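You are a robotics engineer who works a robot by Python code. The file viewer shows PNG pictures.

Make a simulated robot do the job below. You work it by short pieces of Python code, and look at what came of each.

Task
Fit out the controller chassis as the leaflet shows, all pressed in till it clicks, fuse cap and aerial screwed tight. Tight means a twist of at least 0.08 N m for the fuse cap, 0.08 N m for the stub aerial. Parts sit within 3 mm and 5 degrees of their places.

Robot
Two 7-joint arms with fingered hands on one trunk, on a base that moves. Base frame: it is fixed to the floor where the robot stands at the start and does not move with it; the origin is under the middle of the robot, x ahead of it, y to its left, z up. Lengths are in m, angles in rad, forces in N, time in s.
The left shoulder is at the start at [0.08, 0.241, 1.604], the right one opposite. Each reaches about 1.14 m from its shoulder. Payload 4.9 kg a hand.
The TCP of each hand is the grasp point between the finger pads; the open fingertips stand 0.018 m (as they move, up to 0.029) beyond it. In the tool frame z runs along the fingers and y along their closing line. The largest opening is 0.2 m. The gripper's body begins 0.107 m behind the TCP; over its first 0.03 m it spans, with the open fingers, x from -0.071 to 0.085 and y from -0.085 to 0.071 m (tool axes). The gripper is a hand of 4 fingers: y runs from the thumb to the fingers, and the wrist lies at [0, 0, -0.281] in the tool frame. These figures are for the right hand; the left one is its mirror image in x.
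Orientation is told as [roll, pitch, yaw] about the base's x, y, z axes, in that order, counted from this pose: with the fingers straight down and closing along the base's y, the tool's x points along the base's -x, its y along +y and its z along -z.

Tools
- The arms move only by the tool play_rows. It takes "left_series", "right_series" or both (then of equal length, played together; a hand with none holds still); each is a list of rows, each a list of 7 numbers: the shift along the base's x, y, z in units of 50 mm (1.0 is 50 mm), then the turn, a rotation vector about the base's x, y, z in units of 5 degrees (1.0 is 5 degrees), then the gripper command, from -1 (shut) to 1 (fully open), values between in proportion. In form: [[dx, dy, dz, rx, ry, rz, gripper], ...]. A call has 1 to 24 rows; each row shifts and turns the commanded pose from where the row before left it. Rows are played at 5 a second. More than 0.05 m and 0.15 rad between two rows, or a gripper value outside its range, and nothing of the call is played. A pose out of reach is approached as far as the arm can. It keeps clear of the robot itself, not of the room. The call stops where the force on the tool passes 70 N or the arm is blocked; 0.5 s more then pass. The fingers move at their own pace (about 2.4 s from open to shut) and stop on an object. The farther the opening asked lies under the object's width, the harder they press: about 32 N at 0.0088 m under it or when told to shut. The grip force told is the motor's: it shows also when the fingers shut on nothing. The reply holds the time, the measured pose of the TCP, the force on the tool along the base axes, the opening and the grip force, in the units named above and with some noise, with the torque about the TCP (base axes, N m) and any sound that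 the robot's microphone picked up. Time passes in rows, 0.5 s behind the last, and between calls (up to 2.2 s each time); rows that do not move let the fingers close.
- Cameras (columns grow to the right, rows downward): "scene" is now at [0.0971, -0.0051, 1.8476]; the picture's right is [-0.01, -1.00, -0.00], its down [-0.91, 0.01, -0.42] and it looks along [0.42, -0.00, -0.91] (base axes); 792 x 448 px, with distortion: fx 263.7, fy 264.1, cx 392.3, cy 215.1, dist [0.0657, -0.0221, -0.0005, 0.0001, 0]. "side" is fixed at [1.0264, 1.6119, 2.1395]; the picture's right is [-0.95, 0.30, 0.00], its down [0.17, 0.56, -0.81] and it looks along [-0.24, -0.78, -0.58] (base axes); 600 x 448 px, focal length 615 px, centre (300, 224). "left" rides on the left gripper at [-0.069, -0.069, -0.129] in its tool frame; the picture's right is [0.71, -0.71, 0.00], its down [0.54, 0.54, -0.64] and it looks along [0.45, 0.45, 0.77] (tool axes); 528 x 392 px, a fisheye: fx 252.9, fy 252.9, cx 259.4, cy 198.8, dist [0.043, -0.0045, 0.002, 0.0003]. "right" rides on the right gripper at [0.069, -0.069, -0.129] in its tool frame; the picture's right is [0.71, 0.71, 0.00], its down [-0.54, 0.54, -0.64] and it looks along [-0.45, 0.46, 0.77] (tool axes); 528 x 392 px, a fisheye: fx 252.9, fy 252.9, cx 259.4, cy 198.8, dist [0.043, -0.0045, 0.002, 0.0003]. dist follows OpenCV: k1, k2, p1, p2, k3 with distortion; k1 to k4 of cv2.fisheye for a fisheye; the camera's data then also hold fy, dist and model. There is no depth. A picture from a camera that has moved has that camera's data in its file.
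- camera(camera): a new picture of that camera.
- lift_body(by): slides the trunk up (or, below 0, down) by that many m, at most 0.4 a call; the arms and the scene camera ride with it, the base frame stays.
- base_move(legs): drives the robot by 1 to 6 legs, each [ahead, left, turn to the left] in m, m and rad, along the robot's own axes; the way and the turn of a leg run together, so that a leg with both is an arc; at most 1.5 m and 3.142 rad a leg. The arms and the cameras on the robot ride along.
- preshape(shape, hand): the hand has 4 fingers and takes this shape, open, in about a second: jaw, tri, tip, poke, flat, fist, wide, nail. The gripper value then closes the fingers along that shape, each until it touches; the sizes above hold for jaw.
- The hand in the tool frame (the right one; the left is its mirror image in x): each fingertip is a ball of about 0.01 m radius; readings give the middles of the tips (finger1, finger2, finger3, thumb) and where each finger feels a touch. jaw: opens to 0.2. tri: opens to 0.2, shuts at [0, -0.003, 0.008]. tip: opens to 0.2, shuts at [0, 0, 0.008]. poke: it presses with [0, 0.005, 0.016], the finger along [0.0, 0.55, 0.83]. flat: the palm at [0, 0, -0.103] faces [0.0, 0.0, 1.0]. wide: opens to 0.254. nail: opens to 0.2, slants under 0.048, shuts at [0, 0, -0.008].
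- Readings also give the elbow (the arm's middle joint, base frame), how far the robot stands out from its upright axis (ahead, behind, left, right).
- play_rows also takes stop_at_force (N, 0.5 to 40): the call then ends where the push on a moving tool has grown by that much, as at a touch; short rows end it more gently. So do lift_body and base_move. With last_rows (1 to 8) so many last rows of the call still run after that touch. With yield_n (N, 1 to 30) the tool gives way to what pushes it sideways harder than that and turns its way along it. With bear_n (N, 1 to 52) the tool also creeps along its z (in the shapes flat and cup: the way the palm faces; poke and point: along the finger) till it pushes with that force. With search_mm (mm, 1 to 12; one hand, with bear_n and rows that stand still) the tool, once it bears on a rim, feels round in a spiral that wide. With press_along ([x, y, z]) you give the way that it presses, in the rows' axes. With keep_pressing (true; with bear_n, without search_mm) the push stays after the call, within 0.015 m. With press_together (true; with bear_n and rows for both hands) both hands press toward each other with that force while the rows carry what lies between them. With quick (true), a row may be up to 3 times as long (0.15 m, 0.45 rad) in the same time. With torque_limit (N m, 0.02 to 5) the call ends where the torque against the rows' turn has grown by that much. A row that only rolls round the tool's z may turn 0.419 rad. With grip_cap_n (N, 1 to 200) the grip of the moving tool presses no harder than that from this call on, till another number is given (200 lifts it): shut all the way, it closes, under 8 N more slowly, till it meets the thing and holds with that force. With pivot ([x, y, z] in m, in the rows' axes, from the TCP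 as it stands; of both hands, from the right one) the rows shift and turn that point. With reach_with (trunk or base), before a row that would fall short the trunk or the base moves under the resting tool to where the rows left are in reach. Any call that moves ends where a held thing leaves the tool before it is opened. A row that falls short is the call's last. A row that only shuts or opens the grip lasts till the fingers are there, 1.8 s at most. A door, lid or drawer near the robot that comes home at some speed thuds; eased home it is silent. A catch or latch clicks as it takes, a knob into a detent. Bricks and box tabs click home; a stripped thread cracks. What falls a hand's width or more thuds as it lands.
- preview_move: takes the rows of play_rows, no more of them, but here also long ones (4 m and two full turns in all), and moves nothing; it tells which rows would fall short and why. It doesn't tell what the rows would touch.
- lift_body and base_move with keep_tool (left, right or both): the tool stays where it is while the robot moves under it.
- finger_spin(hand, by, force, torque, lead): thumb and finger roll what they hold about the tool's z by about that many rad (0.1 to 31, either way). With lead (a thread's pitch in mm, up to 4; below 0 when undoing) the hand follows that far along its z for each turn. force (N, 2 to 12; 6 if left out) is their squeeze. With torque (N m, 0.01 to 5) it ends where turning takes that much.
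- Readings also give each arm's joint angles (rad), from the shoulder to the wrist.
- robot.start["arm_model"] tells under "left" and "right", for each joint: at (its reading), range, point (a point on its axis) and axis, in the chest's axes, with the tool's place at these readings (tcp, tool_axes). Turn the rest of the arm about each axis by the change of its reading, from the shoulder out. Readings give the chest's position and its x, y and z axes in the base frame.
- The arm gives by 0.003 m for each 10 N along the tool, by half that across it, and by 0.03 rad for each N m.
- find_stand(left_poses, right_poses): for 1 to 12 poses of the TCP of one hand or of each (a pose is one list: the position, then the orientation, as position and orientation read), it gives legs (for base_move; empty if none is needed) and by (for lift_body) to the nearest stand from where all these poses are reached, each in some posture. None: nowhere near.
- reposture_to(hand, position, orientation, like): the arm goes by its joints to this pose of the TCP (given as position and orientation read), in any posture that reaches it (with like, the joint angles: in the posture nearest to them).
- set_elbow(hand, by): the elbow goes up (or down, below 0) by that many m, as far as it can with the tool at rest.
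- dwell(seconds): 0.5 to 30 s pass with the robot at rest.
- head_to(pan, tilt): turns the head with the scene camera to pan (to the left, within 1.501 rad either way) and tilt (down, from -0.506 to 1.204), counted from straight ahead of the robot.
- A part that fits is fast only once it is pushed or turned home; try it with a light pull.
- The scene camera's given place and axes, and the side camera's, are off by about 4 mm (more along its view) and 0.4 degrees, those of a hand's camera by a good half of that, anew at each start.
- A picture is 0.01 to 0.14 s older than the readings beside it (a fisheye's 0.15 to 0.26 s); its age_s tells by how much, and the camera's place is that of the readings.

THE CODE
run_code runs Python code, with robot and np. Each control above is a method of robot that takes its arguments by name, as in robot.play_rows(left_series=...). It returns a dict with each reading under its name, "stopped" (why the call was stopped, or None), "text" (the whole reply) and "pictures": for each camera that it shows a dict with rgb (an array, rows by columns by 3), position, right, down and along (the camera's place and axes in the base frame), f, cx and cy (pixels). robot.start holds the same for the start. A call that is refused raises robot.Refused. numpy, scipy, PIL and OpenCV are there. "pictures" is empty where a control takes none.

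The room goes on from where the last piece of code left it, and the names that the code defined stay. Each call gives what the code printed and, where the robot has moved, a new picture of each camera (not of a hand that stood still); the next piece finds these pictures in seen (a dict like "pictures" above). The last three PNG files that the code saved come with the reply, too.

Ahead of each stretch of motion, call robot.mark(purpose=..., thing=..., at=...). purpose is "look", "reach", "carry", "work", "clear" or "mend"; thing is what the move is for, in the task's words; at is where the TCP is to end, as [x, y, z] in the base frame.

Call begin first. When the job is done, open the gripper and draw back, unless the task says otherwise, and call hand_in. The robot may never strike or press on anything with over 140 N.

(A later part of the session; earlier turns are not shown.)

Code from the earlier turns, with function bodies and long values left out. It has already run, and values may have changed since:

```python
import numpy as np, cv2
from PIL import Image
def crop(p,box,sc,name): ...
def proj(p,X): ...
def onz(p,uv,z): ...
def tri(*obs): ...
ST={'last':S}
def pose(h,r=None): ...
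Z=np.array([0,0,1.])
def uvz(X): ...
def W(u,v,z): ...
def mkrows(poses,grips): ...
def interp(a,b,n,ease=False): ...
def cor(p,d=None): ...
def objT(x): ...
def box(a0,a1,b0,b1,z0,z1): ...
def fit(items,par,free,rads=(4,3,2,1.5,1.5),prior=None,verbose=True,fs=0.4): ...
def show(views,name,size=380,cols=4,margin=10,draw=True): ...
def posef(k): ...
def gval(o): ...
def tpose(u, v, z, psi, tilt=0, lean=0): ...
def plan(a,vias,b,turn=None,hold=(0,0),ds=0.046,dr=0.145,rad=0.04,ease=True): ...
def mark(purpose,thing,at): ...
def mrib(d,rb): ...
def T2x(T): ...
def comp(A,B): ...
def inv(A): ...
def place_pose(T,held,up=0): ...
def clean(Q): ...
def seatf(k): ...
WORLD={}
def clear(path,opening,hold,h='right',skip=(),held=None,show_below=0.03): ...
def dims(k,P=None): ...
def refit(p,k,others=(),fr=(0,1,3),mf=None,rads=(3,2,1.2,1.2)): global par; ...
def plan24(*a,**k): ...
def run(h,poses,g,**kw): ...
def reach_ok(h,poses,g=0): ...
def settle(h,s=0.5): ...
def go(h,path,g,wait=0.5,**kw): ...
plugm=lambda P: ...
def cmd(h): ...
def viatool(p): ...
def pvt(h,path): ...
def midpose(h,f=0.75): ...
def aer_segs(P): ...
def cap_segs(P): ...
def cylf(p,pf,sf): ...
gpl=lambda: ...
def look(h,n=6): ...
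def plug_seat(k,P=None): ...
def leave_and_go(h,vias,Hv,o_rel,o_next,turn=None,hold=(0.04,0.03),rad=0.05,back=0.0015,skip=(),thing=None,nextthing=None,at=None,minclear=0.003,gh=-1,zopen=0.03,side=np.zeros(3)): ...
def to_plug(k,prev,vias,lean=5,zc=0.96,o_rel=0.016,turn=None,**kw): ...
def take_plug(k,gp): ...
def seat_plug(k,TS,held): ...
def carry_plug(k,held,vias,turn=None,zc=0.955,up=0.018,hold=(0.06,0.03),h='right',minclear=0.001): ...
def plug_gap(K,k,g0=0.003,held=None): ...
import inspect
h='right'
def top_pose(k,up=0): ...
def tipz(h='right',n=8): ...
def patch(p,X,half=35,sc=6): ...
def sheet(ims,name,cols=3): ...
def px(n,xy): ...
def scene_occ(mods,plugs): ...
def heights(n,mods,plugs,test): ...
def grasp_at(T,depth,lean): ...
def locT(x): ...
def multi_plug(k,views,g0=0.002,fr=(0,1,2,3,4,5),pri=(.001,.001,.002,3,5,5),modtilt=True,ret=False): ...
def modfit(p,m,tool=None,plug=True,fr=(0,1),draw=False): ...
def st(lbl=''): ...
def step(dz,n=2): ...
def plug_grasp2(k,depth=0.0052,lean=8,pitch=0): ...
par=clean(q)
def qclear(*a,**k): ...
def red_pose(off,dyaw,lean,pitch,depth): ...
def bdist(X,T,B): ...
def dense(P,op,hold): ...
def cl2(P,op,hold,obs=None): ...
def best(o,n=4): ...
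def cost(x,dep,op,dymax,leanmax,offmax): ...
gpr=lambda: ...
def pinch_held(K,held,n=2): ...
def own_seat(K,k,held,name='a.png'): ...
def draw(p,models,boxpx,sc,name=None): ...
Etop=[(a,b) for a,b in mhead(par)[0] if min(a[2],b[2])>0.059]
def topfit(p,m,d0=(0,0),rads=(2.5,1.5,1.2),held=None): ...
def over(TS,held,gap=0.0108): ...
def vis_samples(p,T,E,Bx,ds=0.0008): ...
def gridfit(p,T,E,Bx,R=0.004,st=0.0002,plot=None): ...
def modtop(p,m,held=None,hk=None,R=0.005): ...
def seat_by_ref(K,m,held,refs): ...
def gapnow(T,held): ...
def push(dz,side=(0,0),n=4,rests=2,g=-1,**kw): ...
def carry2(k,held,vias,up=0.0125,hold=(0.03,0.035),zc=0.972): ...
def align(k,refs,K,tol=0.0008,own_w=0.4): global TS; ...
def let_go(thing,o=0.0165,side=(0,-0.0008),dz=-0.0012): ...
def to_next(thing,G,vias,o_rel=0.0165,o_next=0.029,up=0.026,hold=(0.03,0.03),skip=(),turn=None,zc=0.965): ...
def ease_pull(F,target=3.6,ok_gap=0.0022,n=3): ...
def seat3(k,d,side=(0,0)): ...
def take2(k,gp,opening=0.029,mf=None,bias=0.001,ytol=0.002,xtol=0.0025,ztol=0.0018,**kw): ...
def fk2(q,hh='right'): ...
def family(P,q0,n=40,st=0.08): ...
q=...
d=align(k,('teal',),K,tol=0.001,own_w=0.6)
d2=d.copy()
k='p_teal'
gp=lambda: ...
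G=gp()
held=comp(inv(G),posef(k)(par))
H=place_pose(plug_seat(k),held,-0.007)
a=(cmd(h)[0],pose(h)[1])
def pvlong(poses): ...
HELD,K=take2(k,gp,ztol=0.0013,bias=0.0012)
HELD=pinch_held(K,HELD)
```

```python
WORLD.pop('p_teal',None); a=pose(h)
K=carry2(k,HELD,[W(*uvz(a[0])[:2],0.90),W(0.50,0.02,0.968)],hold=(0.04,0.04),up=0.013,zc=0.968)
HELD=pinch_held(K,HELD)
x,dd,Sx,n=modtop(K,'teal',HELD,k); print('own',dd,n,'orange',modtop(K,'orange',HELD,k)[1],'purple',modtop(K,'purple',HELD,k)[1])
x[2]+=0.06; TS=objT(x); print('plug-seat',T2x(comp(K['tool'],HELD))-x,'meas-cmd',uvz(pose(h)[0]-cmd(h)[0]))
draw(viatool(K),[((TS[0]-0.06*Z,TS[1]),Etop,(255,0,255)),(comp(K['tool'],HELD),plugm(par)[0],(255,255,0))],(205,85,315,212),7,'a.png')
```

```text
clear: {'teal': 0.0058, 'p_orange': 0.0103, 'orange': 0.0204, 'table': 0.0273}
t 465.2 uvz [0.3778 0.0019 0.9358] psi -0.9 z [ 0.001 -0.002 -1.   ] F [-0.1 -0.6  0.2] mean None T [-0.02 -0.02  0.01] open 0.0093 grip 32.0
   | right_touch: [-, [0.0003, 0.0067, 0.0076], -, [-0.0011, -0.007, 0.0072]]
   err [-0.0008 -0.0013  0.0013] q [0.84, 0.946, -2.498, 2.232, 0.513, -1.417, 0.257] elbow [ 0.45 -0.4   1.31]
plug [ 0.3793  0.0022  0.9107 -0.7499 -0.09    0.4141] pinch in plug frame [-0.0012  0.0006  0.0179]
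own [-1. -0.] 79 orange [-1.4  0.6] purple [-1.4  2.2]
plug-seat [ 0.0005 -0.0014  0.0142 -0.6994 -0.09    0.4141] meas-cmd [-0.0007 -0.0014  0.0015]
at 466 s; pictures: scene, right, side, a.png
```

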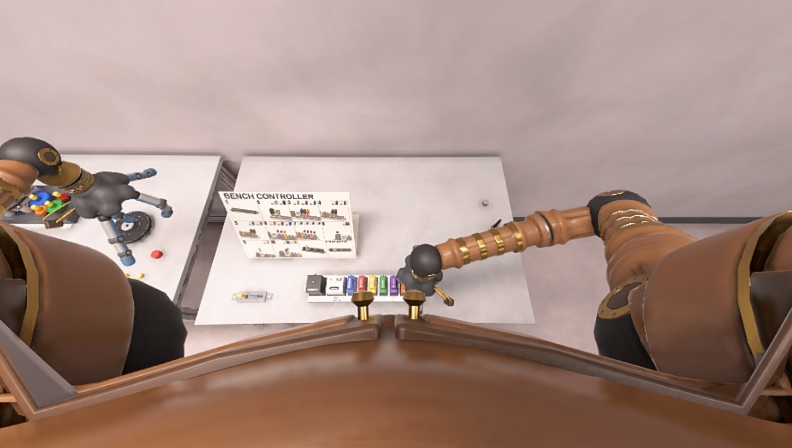

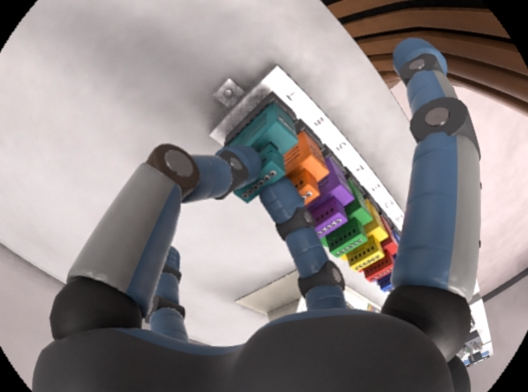

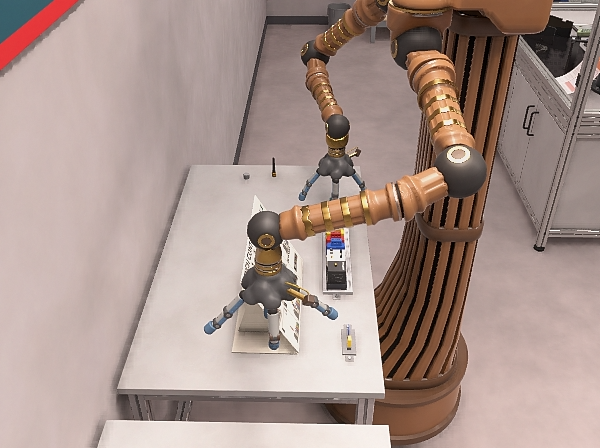

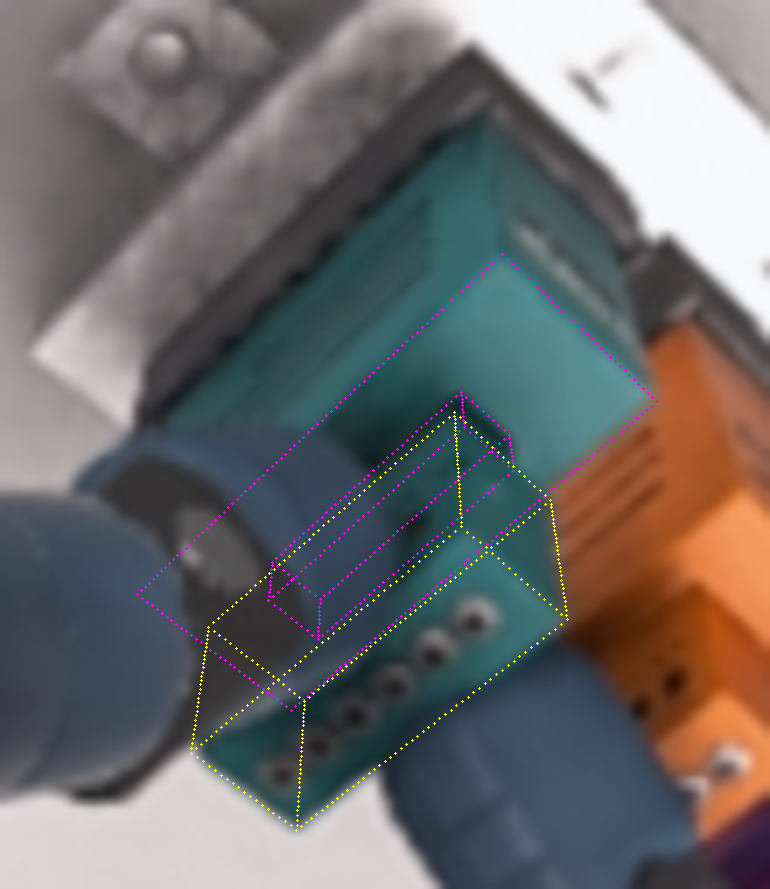

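```python
d=T2x(comp(K['tool'],HELD))-x; d2=d.copy(); d2[0]=0.0012; d2[1]=-0.0010
ok=seat3(k,d2)
K=look(h,8); crop(K,(195,85,335,215),6,'a.png'); print(ST['last']['right_joint angles'])
```

```text
t 467.0 uvz [0.3778 0.0047 0.9255] psi -0.4 z [ 0.007 -0.    -1.   ] F [-0.6 -0.5 10.5] mean [-0.5 -0.9  9.5] T [ 0.    0.   -0.03] open 0.0094 grip 31.9
   | right_touch: [-, [-0.0002, 0.0072, 0.0065], -, [-0.0001, -0.0064, 0.0071]]
   gap 0.0035887475214735343 [-0.5272 -0.8752  9.53  ]
t 468.3 cmd z 0.9150 meas [0.3789 0.0043 0.9215] gap -0.4 F [ 0.4 -3.9 21.3] T [0.19, -0.07, 0.02] snap None [None, [0.0001, 0.0108, 0.0067], None, [-0.0001, -0.0063, 0.008]]
t 469.4 cmd z 0.9250 meas [0.3789 0.0036 0.9234] gap 1.5 F [ 2.1  0.6 -7.3] T [0.01, -0.04, 0.02] None None [None, [0.0, 0.0079, 0.0076], None, [0.0005, -0.0066, 0.0071]]
holds True
[0.833, 0.937, -2.515, 2.21, 0.49, -1.401, 0.258]
at 469 s; pictures: scene, right, side, a.png
```

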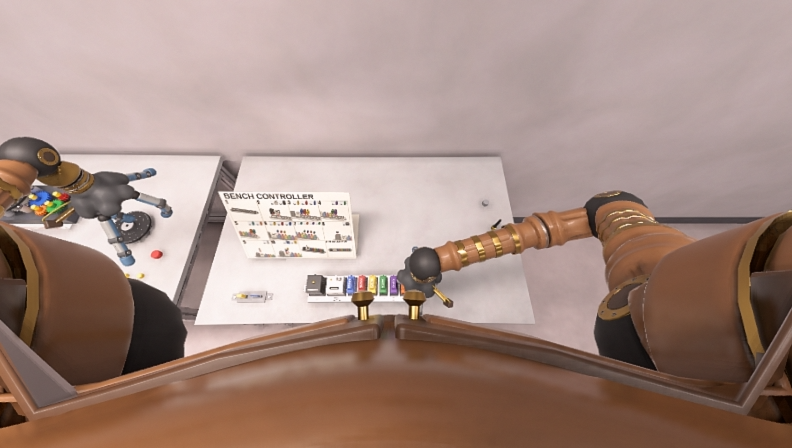

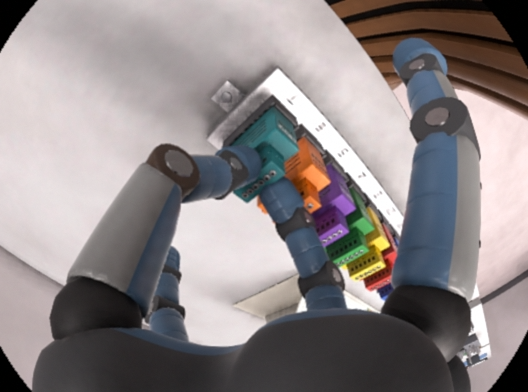

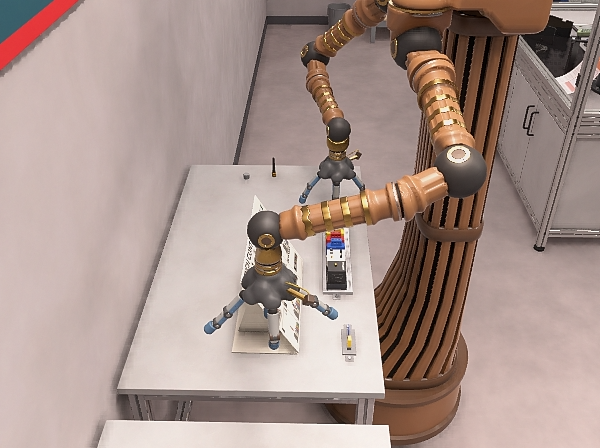

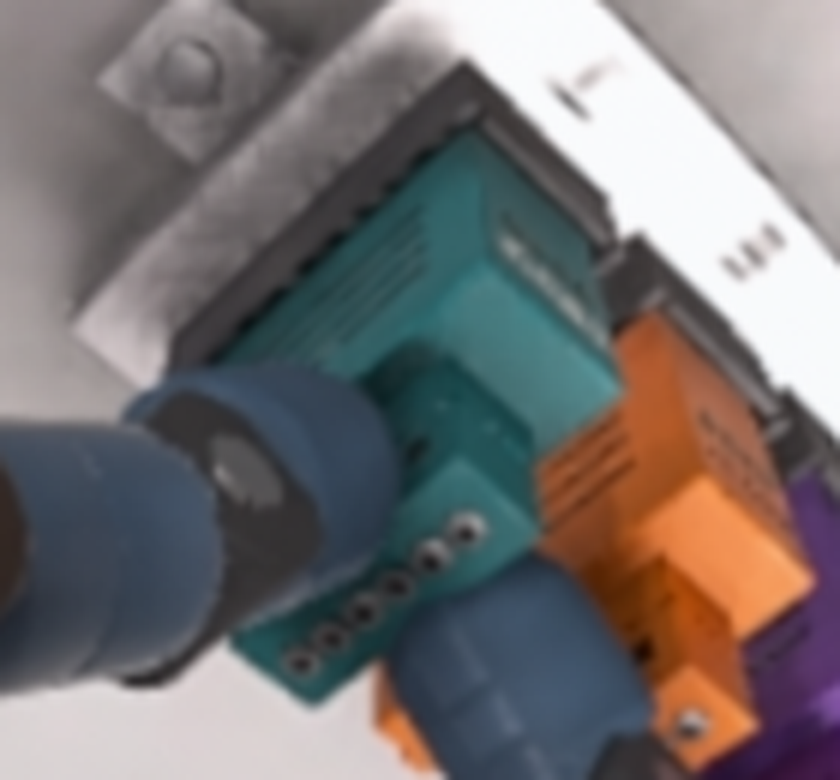

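```python
Tk=seatf('black')(par); Tw=seatf('white')(par); print(T2x(Tk),T2x(Tw))
ims=[]
for n in ['K7','K8','K14','K16','K20','K21','K47','KB1']:
    p=viatool(globals()[n]); im,o=patch(cor(p),Tk[0]+0.074*Z,40,5); ims.append(im); print(n,o)
sheet(ims,'a.png',4)
ims=[]
for n in ['RT1','RT3','K1','K2','K22','K23','K10','K11','K49','K52','K39','K28a']:
    p=globals()[n]; p=viatool(p) if 'tool' in p else p; c=proj(cor(p),W(0.733,-0.312,0.832)); print(n,c.round(),end=' ')
    if 10<c[0]<518 and 10<c[1]<382: ims.append(patch(cor(p),W(0.733,-0.312,0.832),24,8)[0]); print('*',end=' ')
sheet(ims,'b.png',4)
```

```text
[ 0.3801  0.3582  0.8362 -0.0504  0.      0.    ] [ 0.38    0.288   0.8362 -0.0504  0.      0.    ]
K7 (225, 152)
K8 (225, 152)
K14 (300, 60)
K16 (316, 75)
K20 (341, 3)
K21 (370, 6)
K47 (313, 206)
KB1 (314, 206)
RT1 [275. 178.] * RT3 [314. 220.] * K1 [237. 190.] * K2 [232. 229.] * K22 [39. 75.] * K23 [21. 90.] * K10 [414. 184.] * K11 [430. 208.] * K49 [ 11. 242.] * K52 [347.  56.] * K39 [127. 314.] * K28a [191. 100.] *
at 469 s; pictures: a.png, b.png
```

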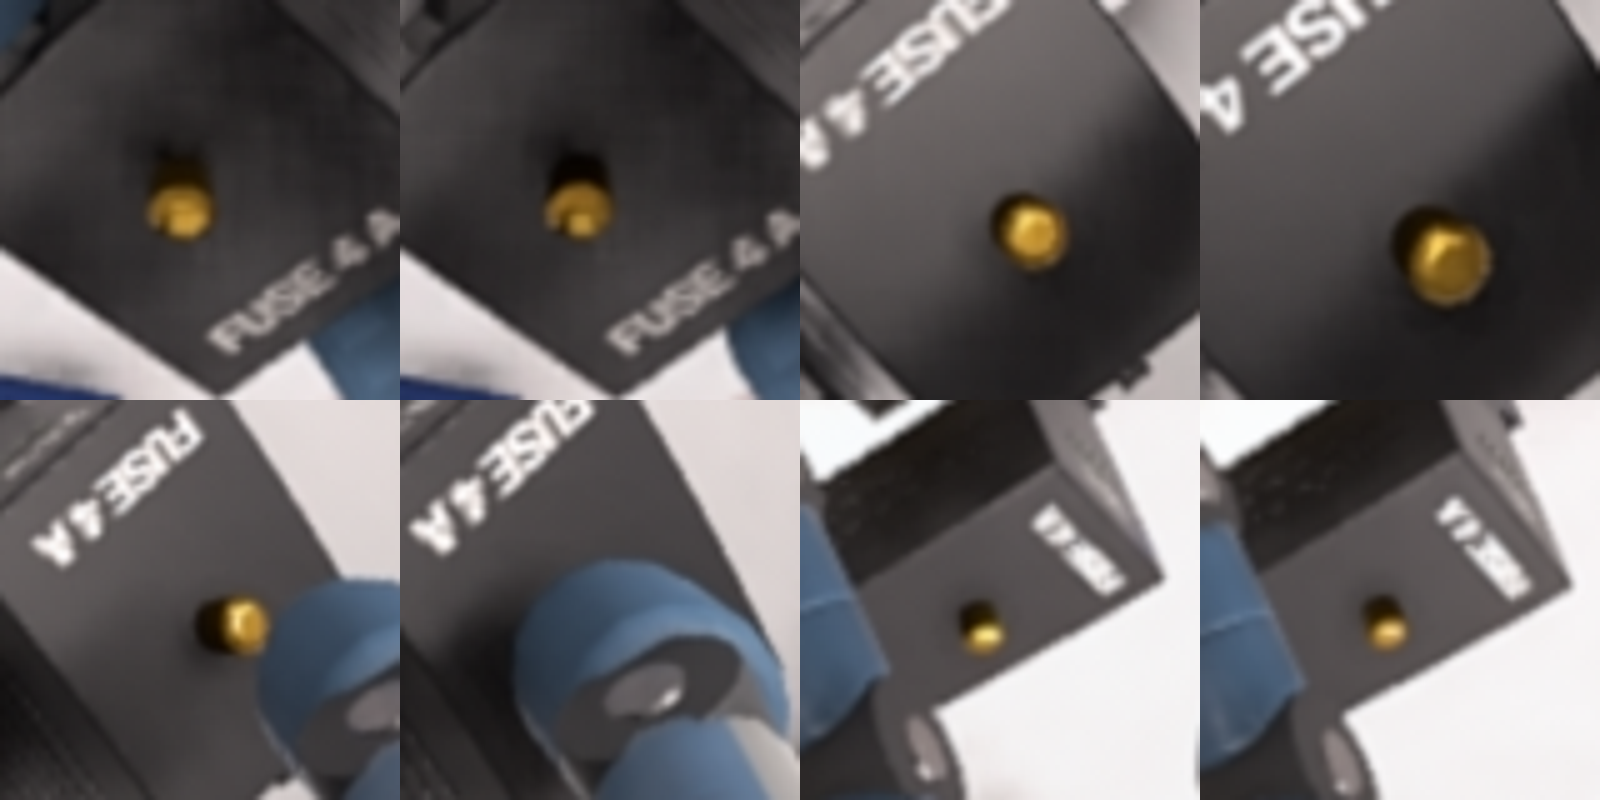

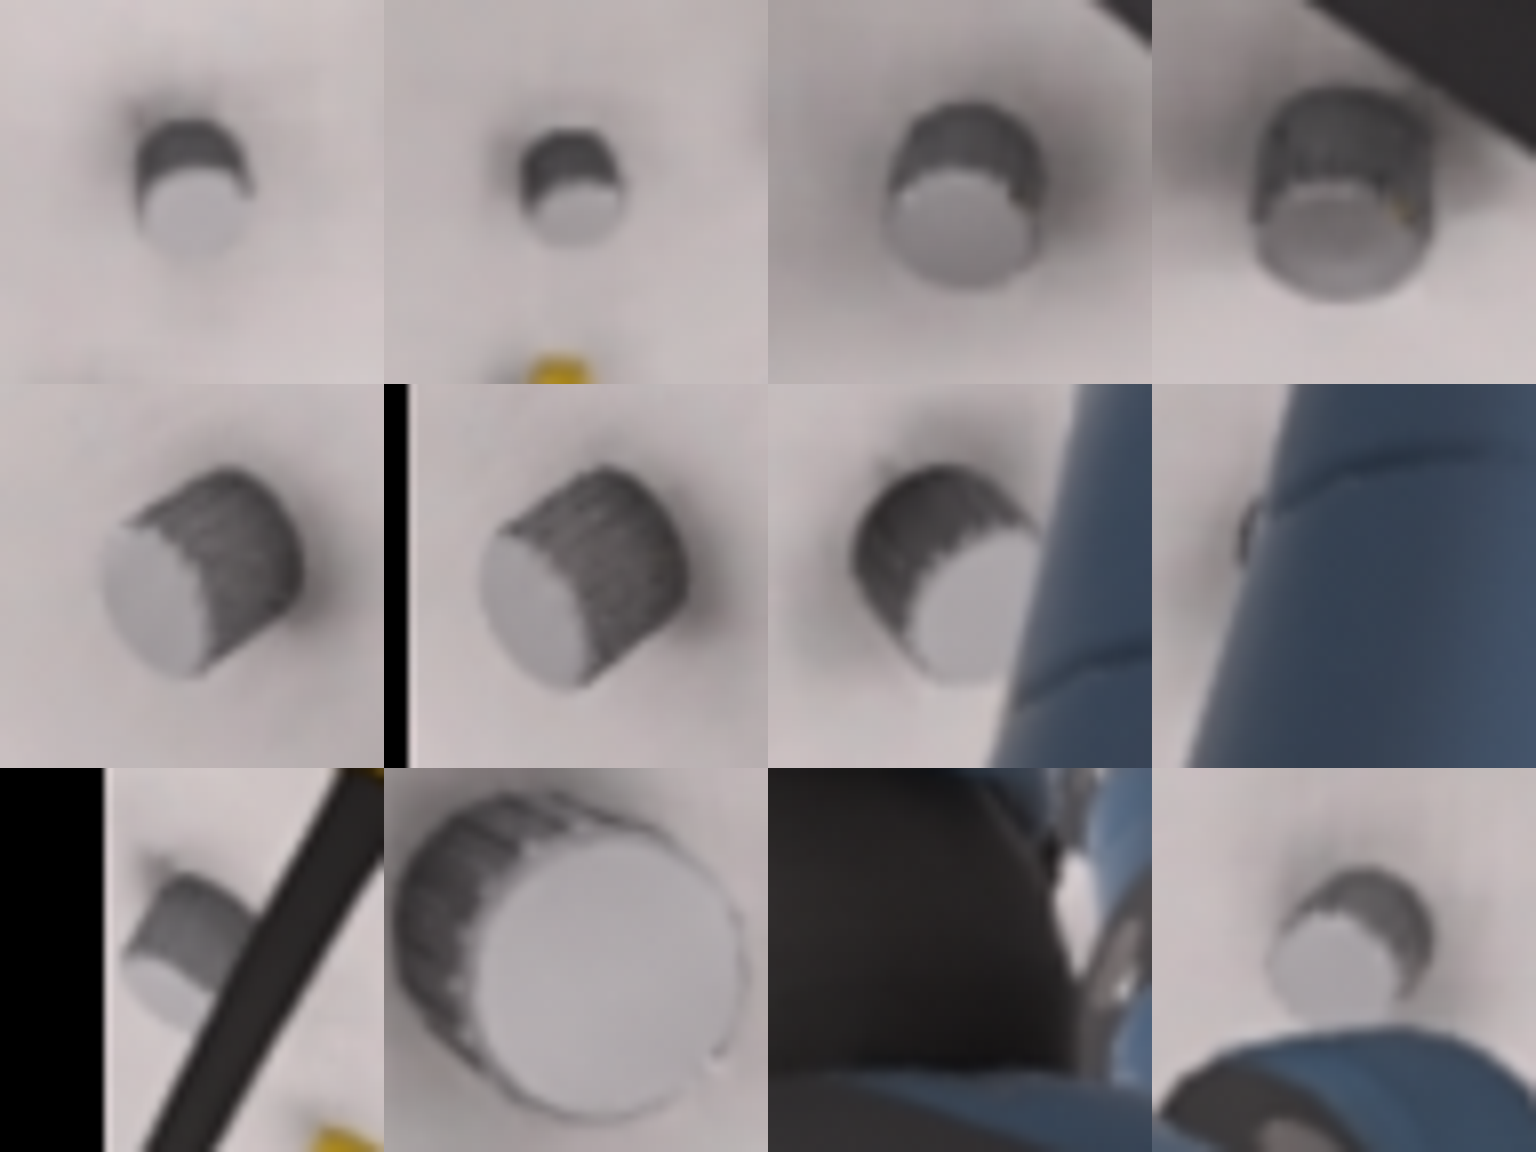

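```python
def bigfit(p,m,fr=(0,1),T0=None,rads=(4,3,2,1.2)):
    T0=T0 or seatf(m)(par); d=dims(m)
    def mf(P):
        e,bx=mrib(d,par['drib']); return [(a,b) for a,b in e if min(a[2],b[2])>0.03],bx
    x0=T2x(T0); q=fit([(viatool(p),lambda P:objT(P['h']),mf)],dict(par,h=x0.copy()),{'h':list(fr)},rads=rads,verbose=False)
    return objT(q['h']),(q['h']-x0)[list(fr)],q['_res']
org={'K7':((0,0),(225,152),(182,211)),'K8':((400,0),(225,152),(579,211)),'K14':((800,0),(300,60),(1034,233)),'K16':((1200,0),(316,75),(1449,263)),'K20':((0,400),(341,3),(247,624)),'K47':((800,400),(313,206),(984,636)),'KB1':((1200,400),(314,206),(1387,632))}
L=[]; TB={}
for n,(t,o,xy) in org.items():
    p=globals()[n]; T,dx,rs=bigfit(p,'black',fr=(0,1,2,3) if n in('K7','K8') else (0,1)); TB[n]=T
    c=dict(cor(viatool(p))); pxy=np.array([o[0]+(xy[0]-t[0])/5-0.5,o[1]+(xy[1]-t[1])/5-0.5])
    c['position']=T[1].T@(c['position']-T[0]); 
    for kk in ('right','down','along'): c[kk]=T[1].T@c[kk]
    L.append((c,pxy)); print(n,dx,rs,onz(c,pxy,0.0717+0.008).round(4))
print(tri(*L))
```

```text
K7 [ 0.0004 -0.0005  0.0008  0.0721] [(135, 0.1)] [ 0.0043 -0.0002  0.0797]
K8 [ 0.0009 -0.0005  0.0013  0.062 ] [(142, 0.12)] [ 0.0044 -0.0001  0.0797]
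K14 [0.0001 0.0003] [(171, 0.3)] [0.0033 0.0001 0.0797]
K16 [ 0.0016 -0.0003] [(187, 0.22)] [ 0.0035 -0.      0.0797]
K20 [0.0008 0.001 ] [(90, 0.15)] [ 0.0033 -0.0001  0.0797]
K47 [0.0008 0.0004] [(51, 0.12)] [ 0.0041 -0.0015  0.0797]
KB1 [-0.0001  0.0002] [(60, 0.15)] [ 0.0043 -0.0011  0.0797]
(array([0.0041, 0.0001, 0.0788]), [array([-0.2, -0.4]), array([ 0.1, -0.4]), array([0.4, 0.7]), array([0.3, 0.2]), array([-0. ,  0.6]), array([ 0.7, -0.1]), array([ 0.7, -0.2])])
at 469 s; pictures: none, as the robot has not moved
```

```python
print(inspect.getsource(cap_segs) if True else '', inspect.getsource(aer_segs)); print(WORLD['cap'][1],WORLD['aerial'][1])
def cyl_grasp(k,height,psi):
    u,v=par[k][:2]; return tpose(u,v,0.8226+height+0.008,psi)
gp=lambda:cyl_grasp('cap',0.0177-0.0045,45); G=gp()
o1=clear([G],0.04,False,skip=['cap'],show_below=0.06); o2=clear([G],0.02,True,skip=['cap'],show_below=0.06)
a=(cmd(h)[0],pose(h)[1])
pth=plan24(a,[W(*uvz(a[0])[:2],0.965),W(0.62,-0.12,0.965),W(*uvz(G[0])[:2],0.93)],G,hold=(0.04,0.1),rad=0.05); print(pvt(h,pth)); clear(pth[2:-2],0.04,False,show_below=0.06)
```

```text
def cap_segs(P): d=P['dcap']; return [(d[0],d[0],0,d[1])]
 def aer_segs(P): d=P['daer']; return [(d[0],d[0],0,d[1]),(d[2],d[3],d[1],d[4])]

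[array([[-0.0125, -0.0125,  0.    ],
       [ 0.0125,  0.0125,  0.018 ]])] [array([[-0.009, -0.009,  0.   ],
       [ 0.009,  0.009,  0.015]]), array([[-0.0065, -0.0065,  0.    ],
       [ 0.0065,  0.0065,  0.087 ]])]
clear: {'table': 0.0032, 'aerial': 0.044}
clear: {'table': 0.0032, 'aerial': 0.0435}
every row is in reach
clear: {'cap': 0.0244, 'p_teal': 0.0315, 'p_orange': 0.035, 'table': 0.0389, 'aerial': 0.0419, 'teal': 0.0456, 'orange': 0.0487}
at 469 s; pictures: scene, side
```

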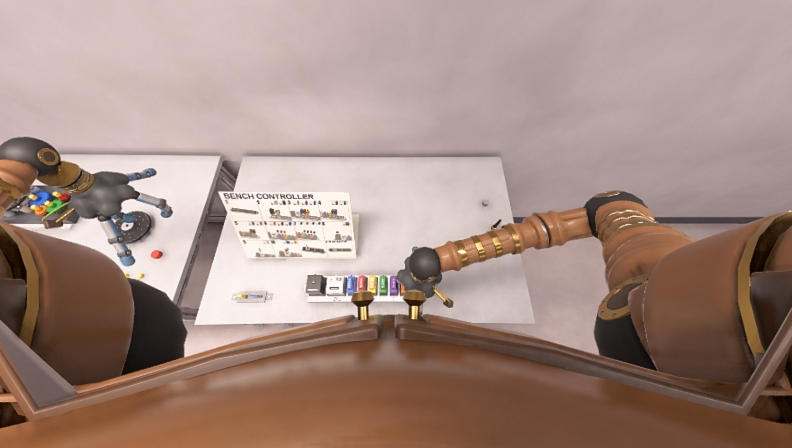

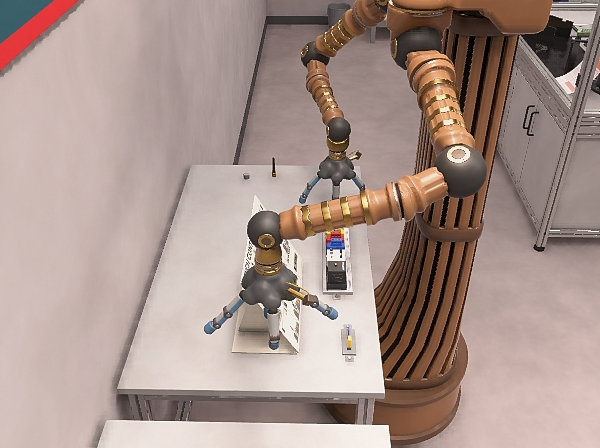

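```python
a=(cmd(h)[0],pose(h)[1]); b=(a[0]+W(0.0004,0,-0.0032),a[1]); c=(b[0]+W(0,-0.0012,0),a[1]); mark('clear','teal plug',b[0]+0.03*Z)
r=run(h,[a,b,c,c],[-1,gval(0.0175),gval(0.0175)]); assert r['right_finger_force']<3
K=to_next('fuse cap',G,[W(0.62,-0.12,0.965),W(*uvz(G[0])[:2],0.93)],o_rel=0.0175,o_next=0.04,hold=(0.03,0.07),up=0.028); KC1=K
q=fit([(viatool(K),posef('cap'),cylf(viatool(K),posef('cap'),cap_segs))],par,{'cap':[0,1],'dcap':[0,1]},rads=(4,3,2,1.2)); print(q['cap'],q['dcap'])
show([(viatool(K),[(posef('cap')(q),cylf(viatool(K),posef('cap'),cap_segs)(q))])],'a.png',500,margin=20)
```

```text
t 470.5 uvz [0.3783 0.0018 0.9226] psi -0.4 z [ 0.007 -0.    -1.   ] F [ 0.4 -0.1  2.3] mean None T [ 0.1   0.04 -0.02] open 0.0179 grip 0.0
   | right_touch: [-, [0.0001, 0.0253, 0.0045], -, -]
clear: {'cap': 0.0177, 'p_orange': 0.0204, 'p_teal': 0.0261}
clear: {'p_orange': 0.0009, 'orange': 0.0144, 'p_teal': 0.0147, 'teal': 0.0251}
Traceback (most recent call last):
  File "code195", line 4, in <module>
    K=to_next('fuse cap',G,[W(0.62,-0.12,0.965),W(*uvz(G[0])[:2],0.93)],o_rel=0.0175,o_next=0.04,hold=(0.03,0.07),up=0.028); KC1=K
  File "code179", line 8, in to_next
    o=clear(path[3:],o_next,False,skip=skip); o2=clear(path[2:7],o_next,True,skip=skip); assert min(o.values())>0.004 and min(o2.values())>0.002 and reach_ok(h,path)
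                                                                                                ^^^^^^^^^^^^^^^^^^^^^^^^^^^^^^^^^^^^^^^^^^^^^^^^^^^^^^^^^^^^^^^^^^^^^
AssertionError
at 470 s; pictures: scene, right, side
```

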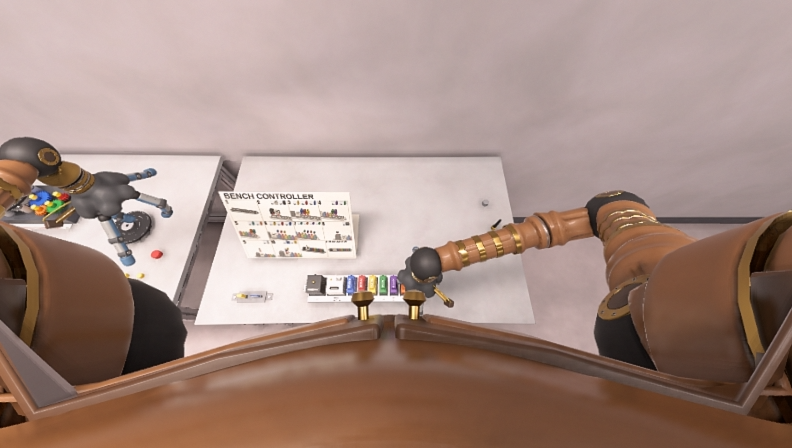

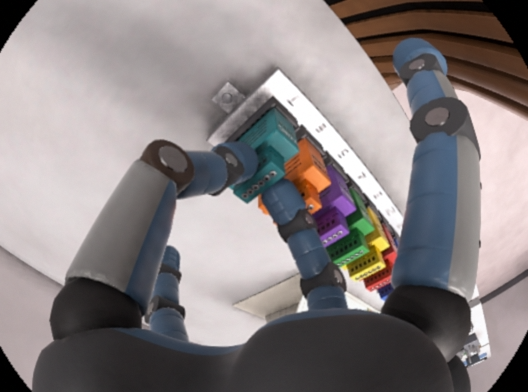

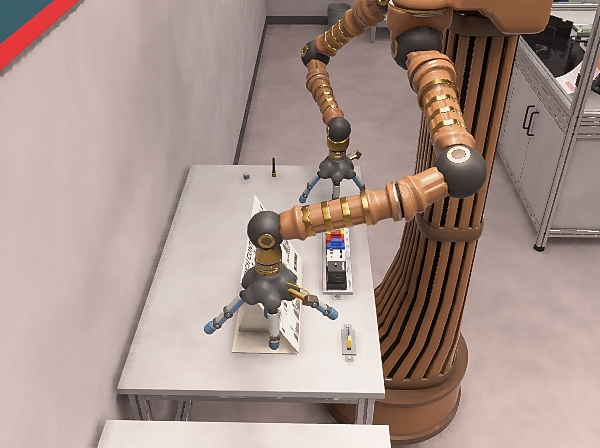

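```python
def to_next(thing,G,vias,o_rel=0.0165,o_next=0.029,up=0.026,hold=(0.03,0.03),skip=(),turn=None,zc=0.965,nrel=3):
    Hv=(G[0]+up*Z,G[1]); a=(cmd(h)[0],pose(h)[1]); a1=(a[0]+0.004*Z,a[1]); a2=(a[0]+0.014*Z,a[1])
    path=[a,a1]+plan(a2,[W(*uvz(a[0])[:2],zc)]+vias,Hv,hold=hold,rad=0.05,turn=turn); assert len(path)<=25,len(path)
    o=clear(path[nrel:],o_next,False,skip=skip); o2=clear(path[nrel:8],o_next,True,skip=skip); assert min(o.values())>0.004 and min(o2.values())>0.002 and reach_ok(h,path)
    mark('reach',thing,G[0]); r=run(h,path,[gval(o_rel)]*nrel+[gval(o_next)]*(len(path)-1-nrel)); assert not r['stopped'] and not r.get('heard')
    K=settle(h); print('   q',ST['last']['right_joint angles']); return K
K=to_next('fuse cap',G,[W(0.62,-0.12,0.965),W(*uvz(G[0])[:2],0.93)],o_rel=0.0175,o_next=0.04,hold=(0.03,0.07),up=0.028); KC1=K
q=fit([(viatool(K),posef('cap'),cylf(viatool(K),posef('cap'),cap_segs))],par,{'cap':[0,1],'dcap':[0,1]},rads=(4,3,2,1.2)); print(q['cap'],q['dcap'])
show([(viatool(K),[(posef('cap')(q),cylf(viatool(K),posef('cap'),cap_segs)(q))])],'a.png',500,margin=20)
```

```text
clear: {'cap': 0.0177, 'p_orange': 0.0204, 'p_teal': 0.0261}
clear: {'p_orange': 0.0204, 'p_teal': 0.0261}
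t 474.2 uvz [ 0.7315 -0.3112  0.8703] psi 44.9 z [-0.002  0.004 -1.   ] F [-0.3 -0.5  0. ] mean None T [-0.   -0.02 -0.03] open 0.0409 grip 0.1
   q [0.99, 1.21, -2.238, 1.412, 1.234, -0.887, -1.674]
res [(42, 0.2)]
cap [ 0.7345 -0.3121  0.8226  0.    ] sd [0.0002 0.0003]
dcap [0.0122 0.0183] sd [0.0002 0.0006]
[ 0.7345 -0.3121  0.8226  0.    ] [0.0122 0.0183]
at 475 s; pictures: scene, right, side, a.png
```

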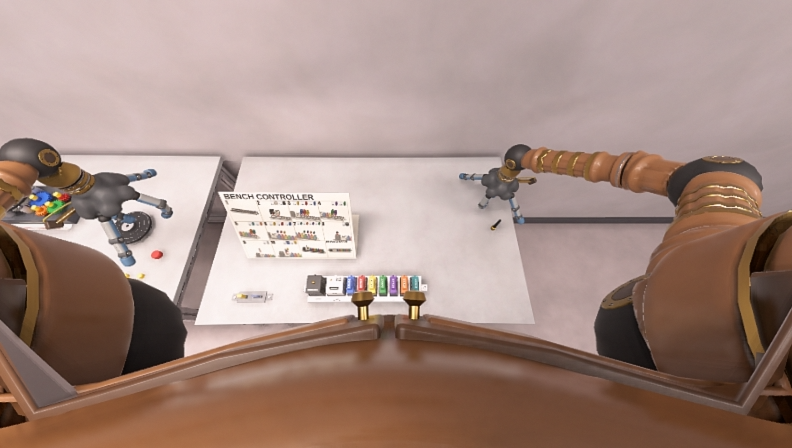

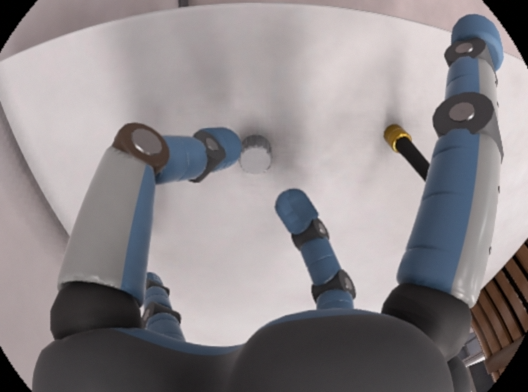

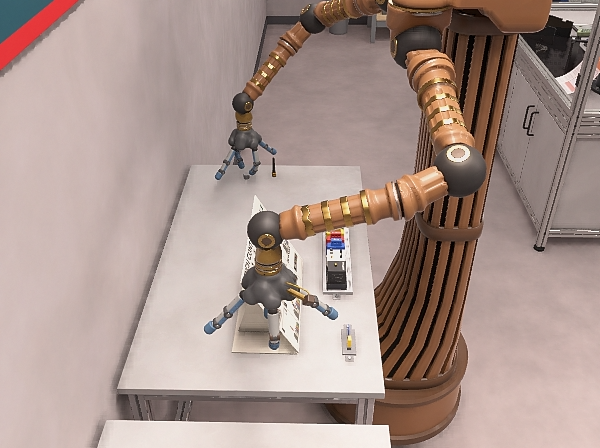

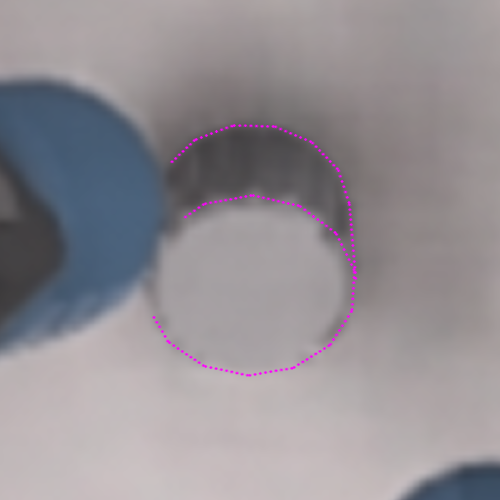

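```python
par['cap']=q['cap']; par['dcap']=np.array([0.0122,0.0185])
def cylfit(K,k,segs,fr=(0,1),rads=(3,2,1.2),dfree=None):
    global par
    p=viatool(K); fre={k:list(fr)}; fre.update(dfree or {})
    q=fit([(p,posef(k),cylf(p,posef(k),segs))],par,fre,rads=rads,verbose=False); print(k,par[k][:2],'->',q[k][:2],q['_res'],{n:q[n] for n in (dfree or {})}); par=clean(q)
G=gp(); a=midpose(h); a=(a[0],pose(h)[1]); Gb=(G[0]+0.0005*Z,G[1])
r=run(h,[a]+interp(a,Gb,3)+[Gb],gval(0.04))
K=look(h,10); KC2=K; cylfit(K,'cap',cap_segs); G=gp(); a=pose(h); e=a[1].T@(G[0]-a[0]); print('to go (tool)',e,'meas-cmd (tool)',a[1].T@(a[0]-cmd(h)[0]),ST['last']['right_fingertips'])
show([(viatool(K),[(posef('cap')(par),cylf(viatool(K),posef('cap'),cap_segs)(par))])],'a.png',500,margin=20)
```

```text
t 475.7 uvz [ 0.7356 -0.3146  0.8446] psi 44.9 z [ 0.     0.003 -1.   ] F [ 0.6 -0.4 -0.3] mean None T [-0.01  0.02  0.  ] open 0.0409 grip 0.0
cap [ 0.7345 -0.3121] -> [ 0.7339 -0.3142] [(63, 0.2)] {}
to go (tool) [0.0009 0.0014 0.0008] meas-cmd (tool) [ 0.0011 -0.0025 -0.    ] [[0.1466, -0.0003, -0.013], [-0.0005, 0.0291, 0.0084], [-0.1448, -0.0004, -0.0118], [-0.0001, -0.0304, 0.0066]]
at 476 s; pictures: scene, right, side, a.png
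```

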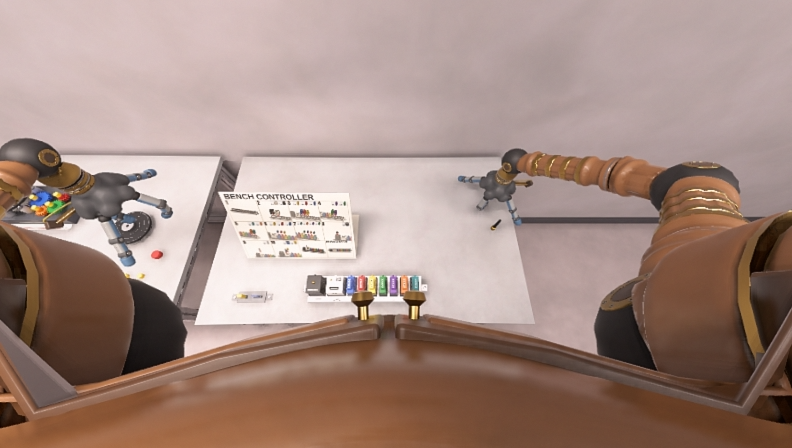

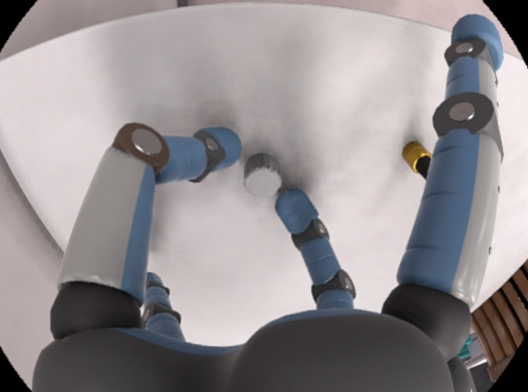

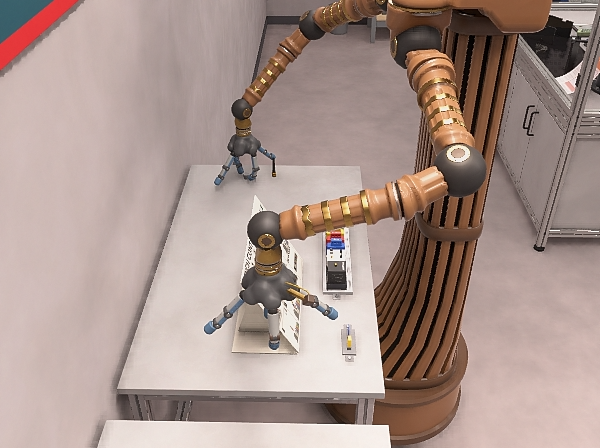

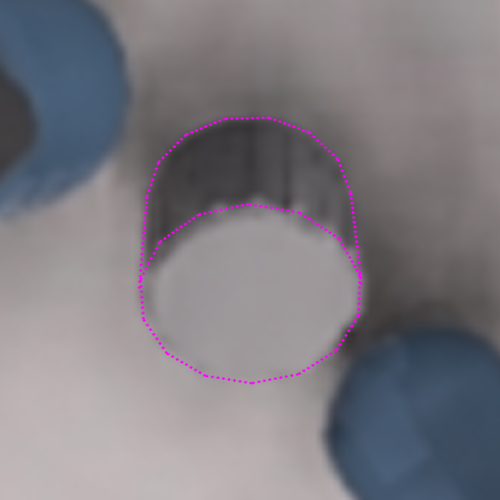

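```python
b=(a[0]+a[1]@np.array([0.0008,0.0014,0.0006]),a[1]); r=run(h,[a,b,b,b],[gval(0.035),-1,-1],grip_cap_n=16); print(r['right_fingertips'],r['right_touch'])
K=look(h,10); KC3=K
def cyl_held(K,held,segs,fr=(0,1,2,4,5),pri=(.001,.001,.0006,3,2,2),rads=(3,2,1.2,1.2),name=None):
    p=viatool(K); P=dict(par,h=T2x(comp(K['tool'],held))); pf=lambda P:objT(P['h']); mf=cylf(p,pf,segs)
    q=fit([(p,pf,mf)],P,{'h':list(fr)},rads=rads,prior={'h':np.array(pri)*0.4},verbose=False); held=comp(inv(K['tool']),pf(q))
    print('part',q['h'].round(4),q['_res'],'in tool',held[0].round(4),'axis',held[1][:,2].round(3))
    if name: show([(p,[(pf(q),mf(q))])],name,500,margin=20)
    return held
HELD=cyl_held(K,comp(inv(K['tool']),posef('cap')(par)),cap_segs,name='a.png')
```

```text
t 477.8 uvz [ 0.7334 -0.3122  0.8439] psi 44.9 z [ 0.     0.003 -1.   ] F [-1.3 -0.5  0.3] mean [ 0.  -0.2 -0.2] T [-0.01 -0.03  0.02] open 0.0181 grip 15.8
   | right_touch: [-, [-0.0009, 0.0114, 0.0083], -, [0.0, -0.0105, 0.0079]]
[[0.131, -0.0006, -0.0006], [-0.0003, 0.0182, 0.0078], [-0.1302, -0.0001, -0.0016], [0.0003, -0.0188, 0.0085]] [None, [-0.0009, 0.0114, 0.0083], None, [0.0, -0.0105, 0.0079]]
part [ 0.7342 -0.3139  0.8227  0.     -0.2898  0.2163] [(41, 0.7)] in tool [ 0.0007 -0.0017  0.0212] axis [-0.008  0.003 -1.   ]
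at 478 s; pictures: scene, right, side, a.png
```

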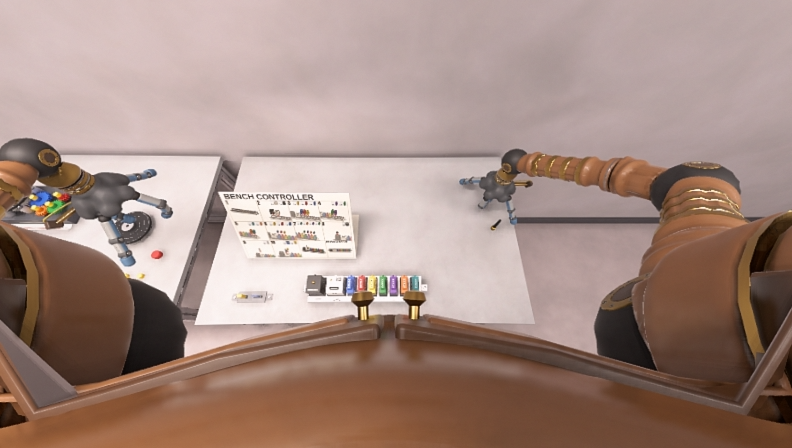

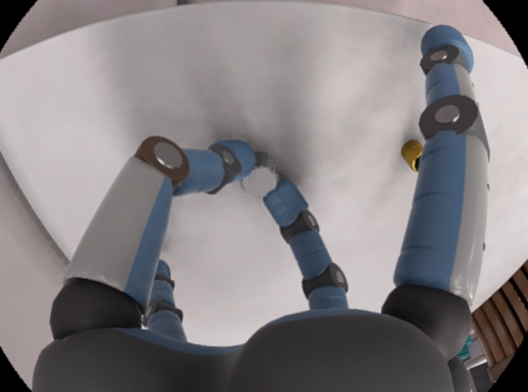

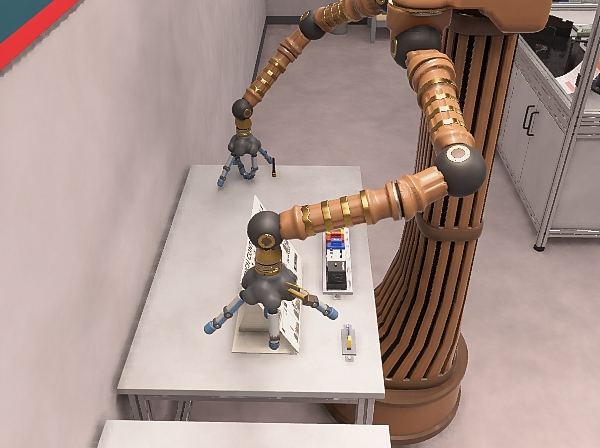

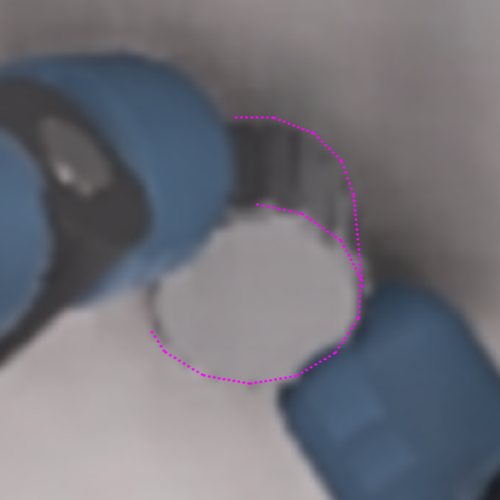

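```python
WORLD.pop('cap',None); HELD=(np.array([0,0,0.0212]),HELD[1]); CAPB=box(-0.012,0.012,-0.012,0.012,0,0.0185)
STUD=Tk[0]+W(0.0045,0.0002,0.0717+0.0005)
a=(cmd(h)[0],pose(h)[1]); H=tpose(*uvz(STUD)[:2],STUD[2]+0.008+0.014+0.0212,45)
path=plan24(a,[W(*uvz(a[0])[:2]+[0,0.01],0.93),W(0.56,-0.10,0.985),W(0.40,0.13,0.99),W(*uvz(H[0])[:2],0.985)],H,hold=(0.05,0.04),rad=0.06)
print(len(path)); o=clear(path[1:],0.018,True,held=(HELD,CAPB),show_below=0.05); assert min(o.values())>0.004
if len(path)<24: path=path[:-2]+interp(path[-3],path[-1],3)
mark('carry','fuse cap',H[0]-0.014*Z); K=go(h,path,-1); KC4=K
par['dcap']=np.array([0.0118,0.0185])
HELD=cyl_held(K,HELD,cap_segs,name='a.png')
Image.fromarray(K['rgb']).resize((1056,784),Image.LANCZOS).save('b.png')
```

```text
22
clear: {'aerial': 0.0138, 'black': 0.014, 'table': 0.0236, 'white': 0.0433, 'p_blue': 0.0489, 'p_red': 0.0497}
t 482.8 uvz [0.3845 0.3581 0.9512] psi 45.2 z [ 0.    -0.006 -1.   ] F [0.2 0.1 0.7] mean None T [0. 0. 0.] open 0.0181 grip 16.5
   | right_touch: [-, [0.0, 0.011, 0.0073], -, [0.0002, -0.0113, 0.0076]]
   err [-0.0001 -0.0002 -0.0004] q [-0.232, 0.717, -1.618, 1.604, 0.714, -1.567, -0.489] elbow [ 0.48 -0.05  1.27]
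part [ 0.3844  0.3577  0.9299  0.3432 -0.5362  0.1804] [(41, 0.74)] in tool [ 0.0004 -0.0002  0.0213] axis [-0.005  0.    -1.   ]
at 483 s; pictures: scene, right, side, a.png, b.png
```

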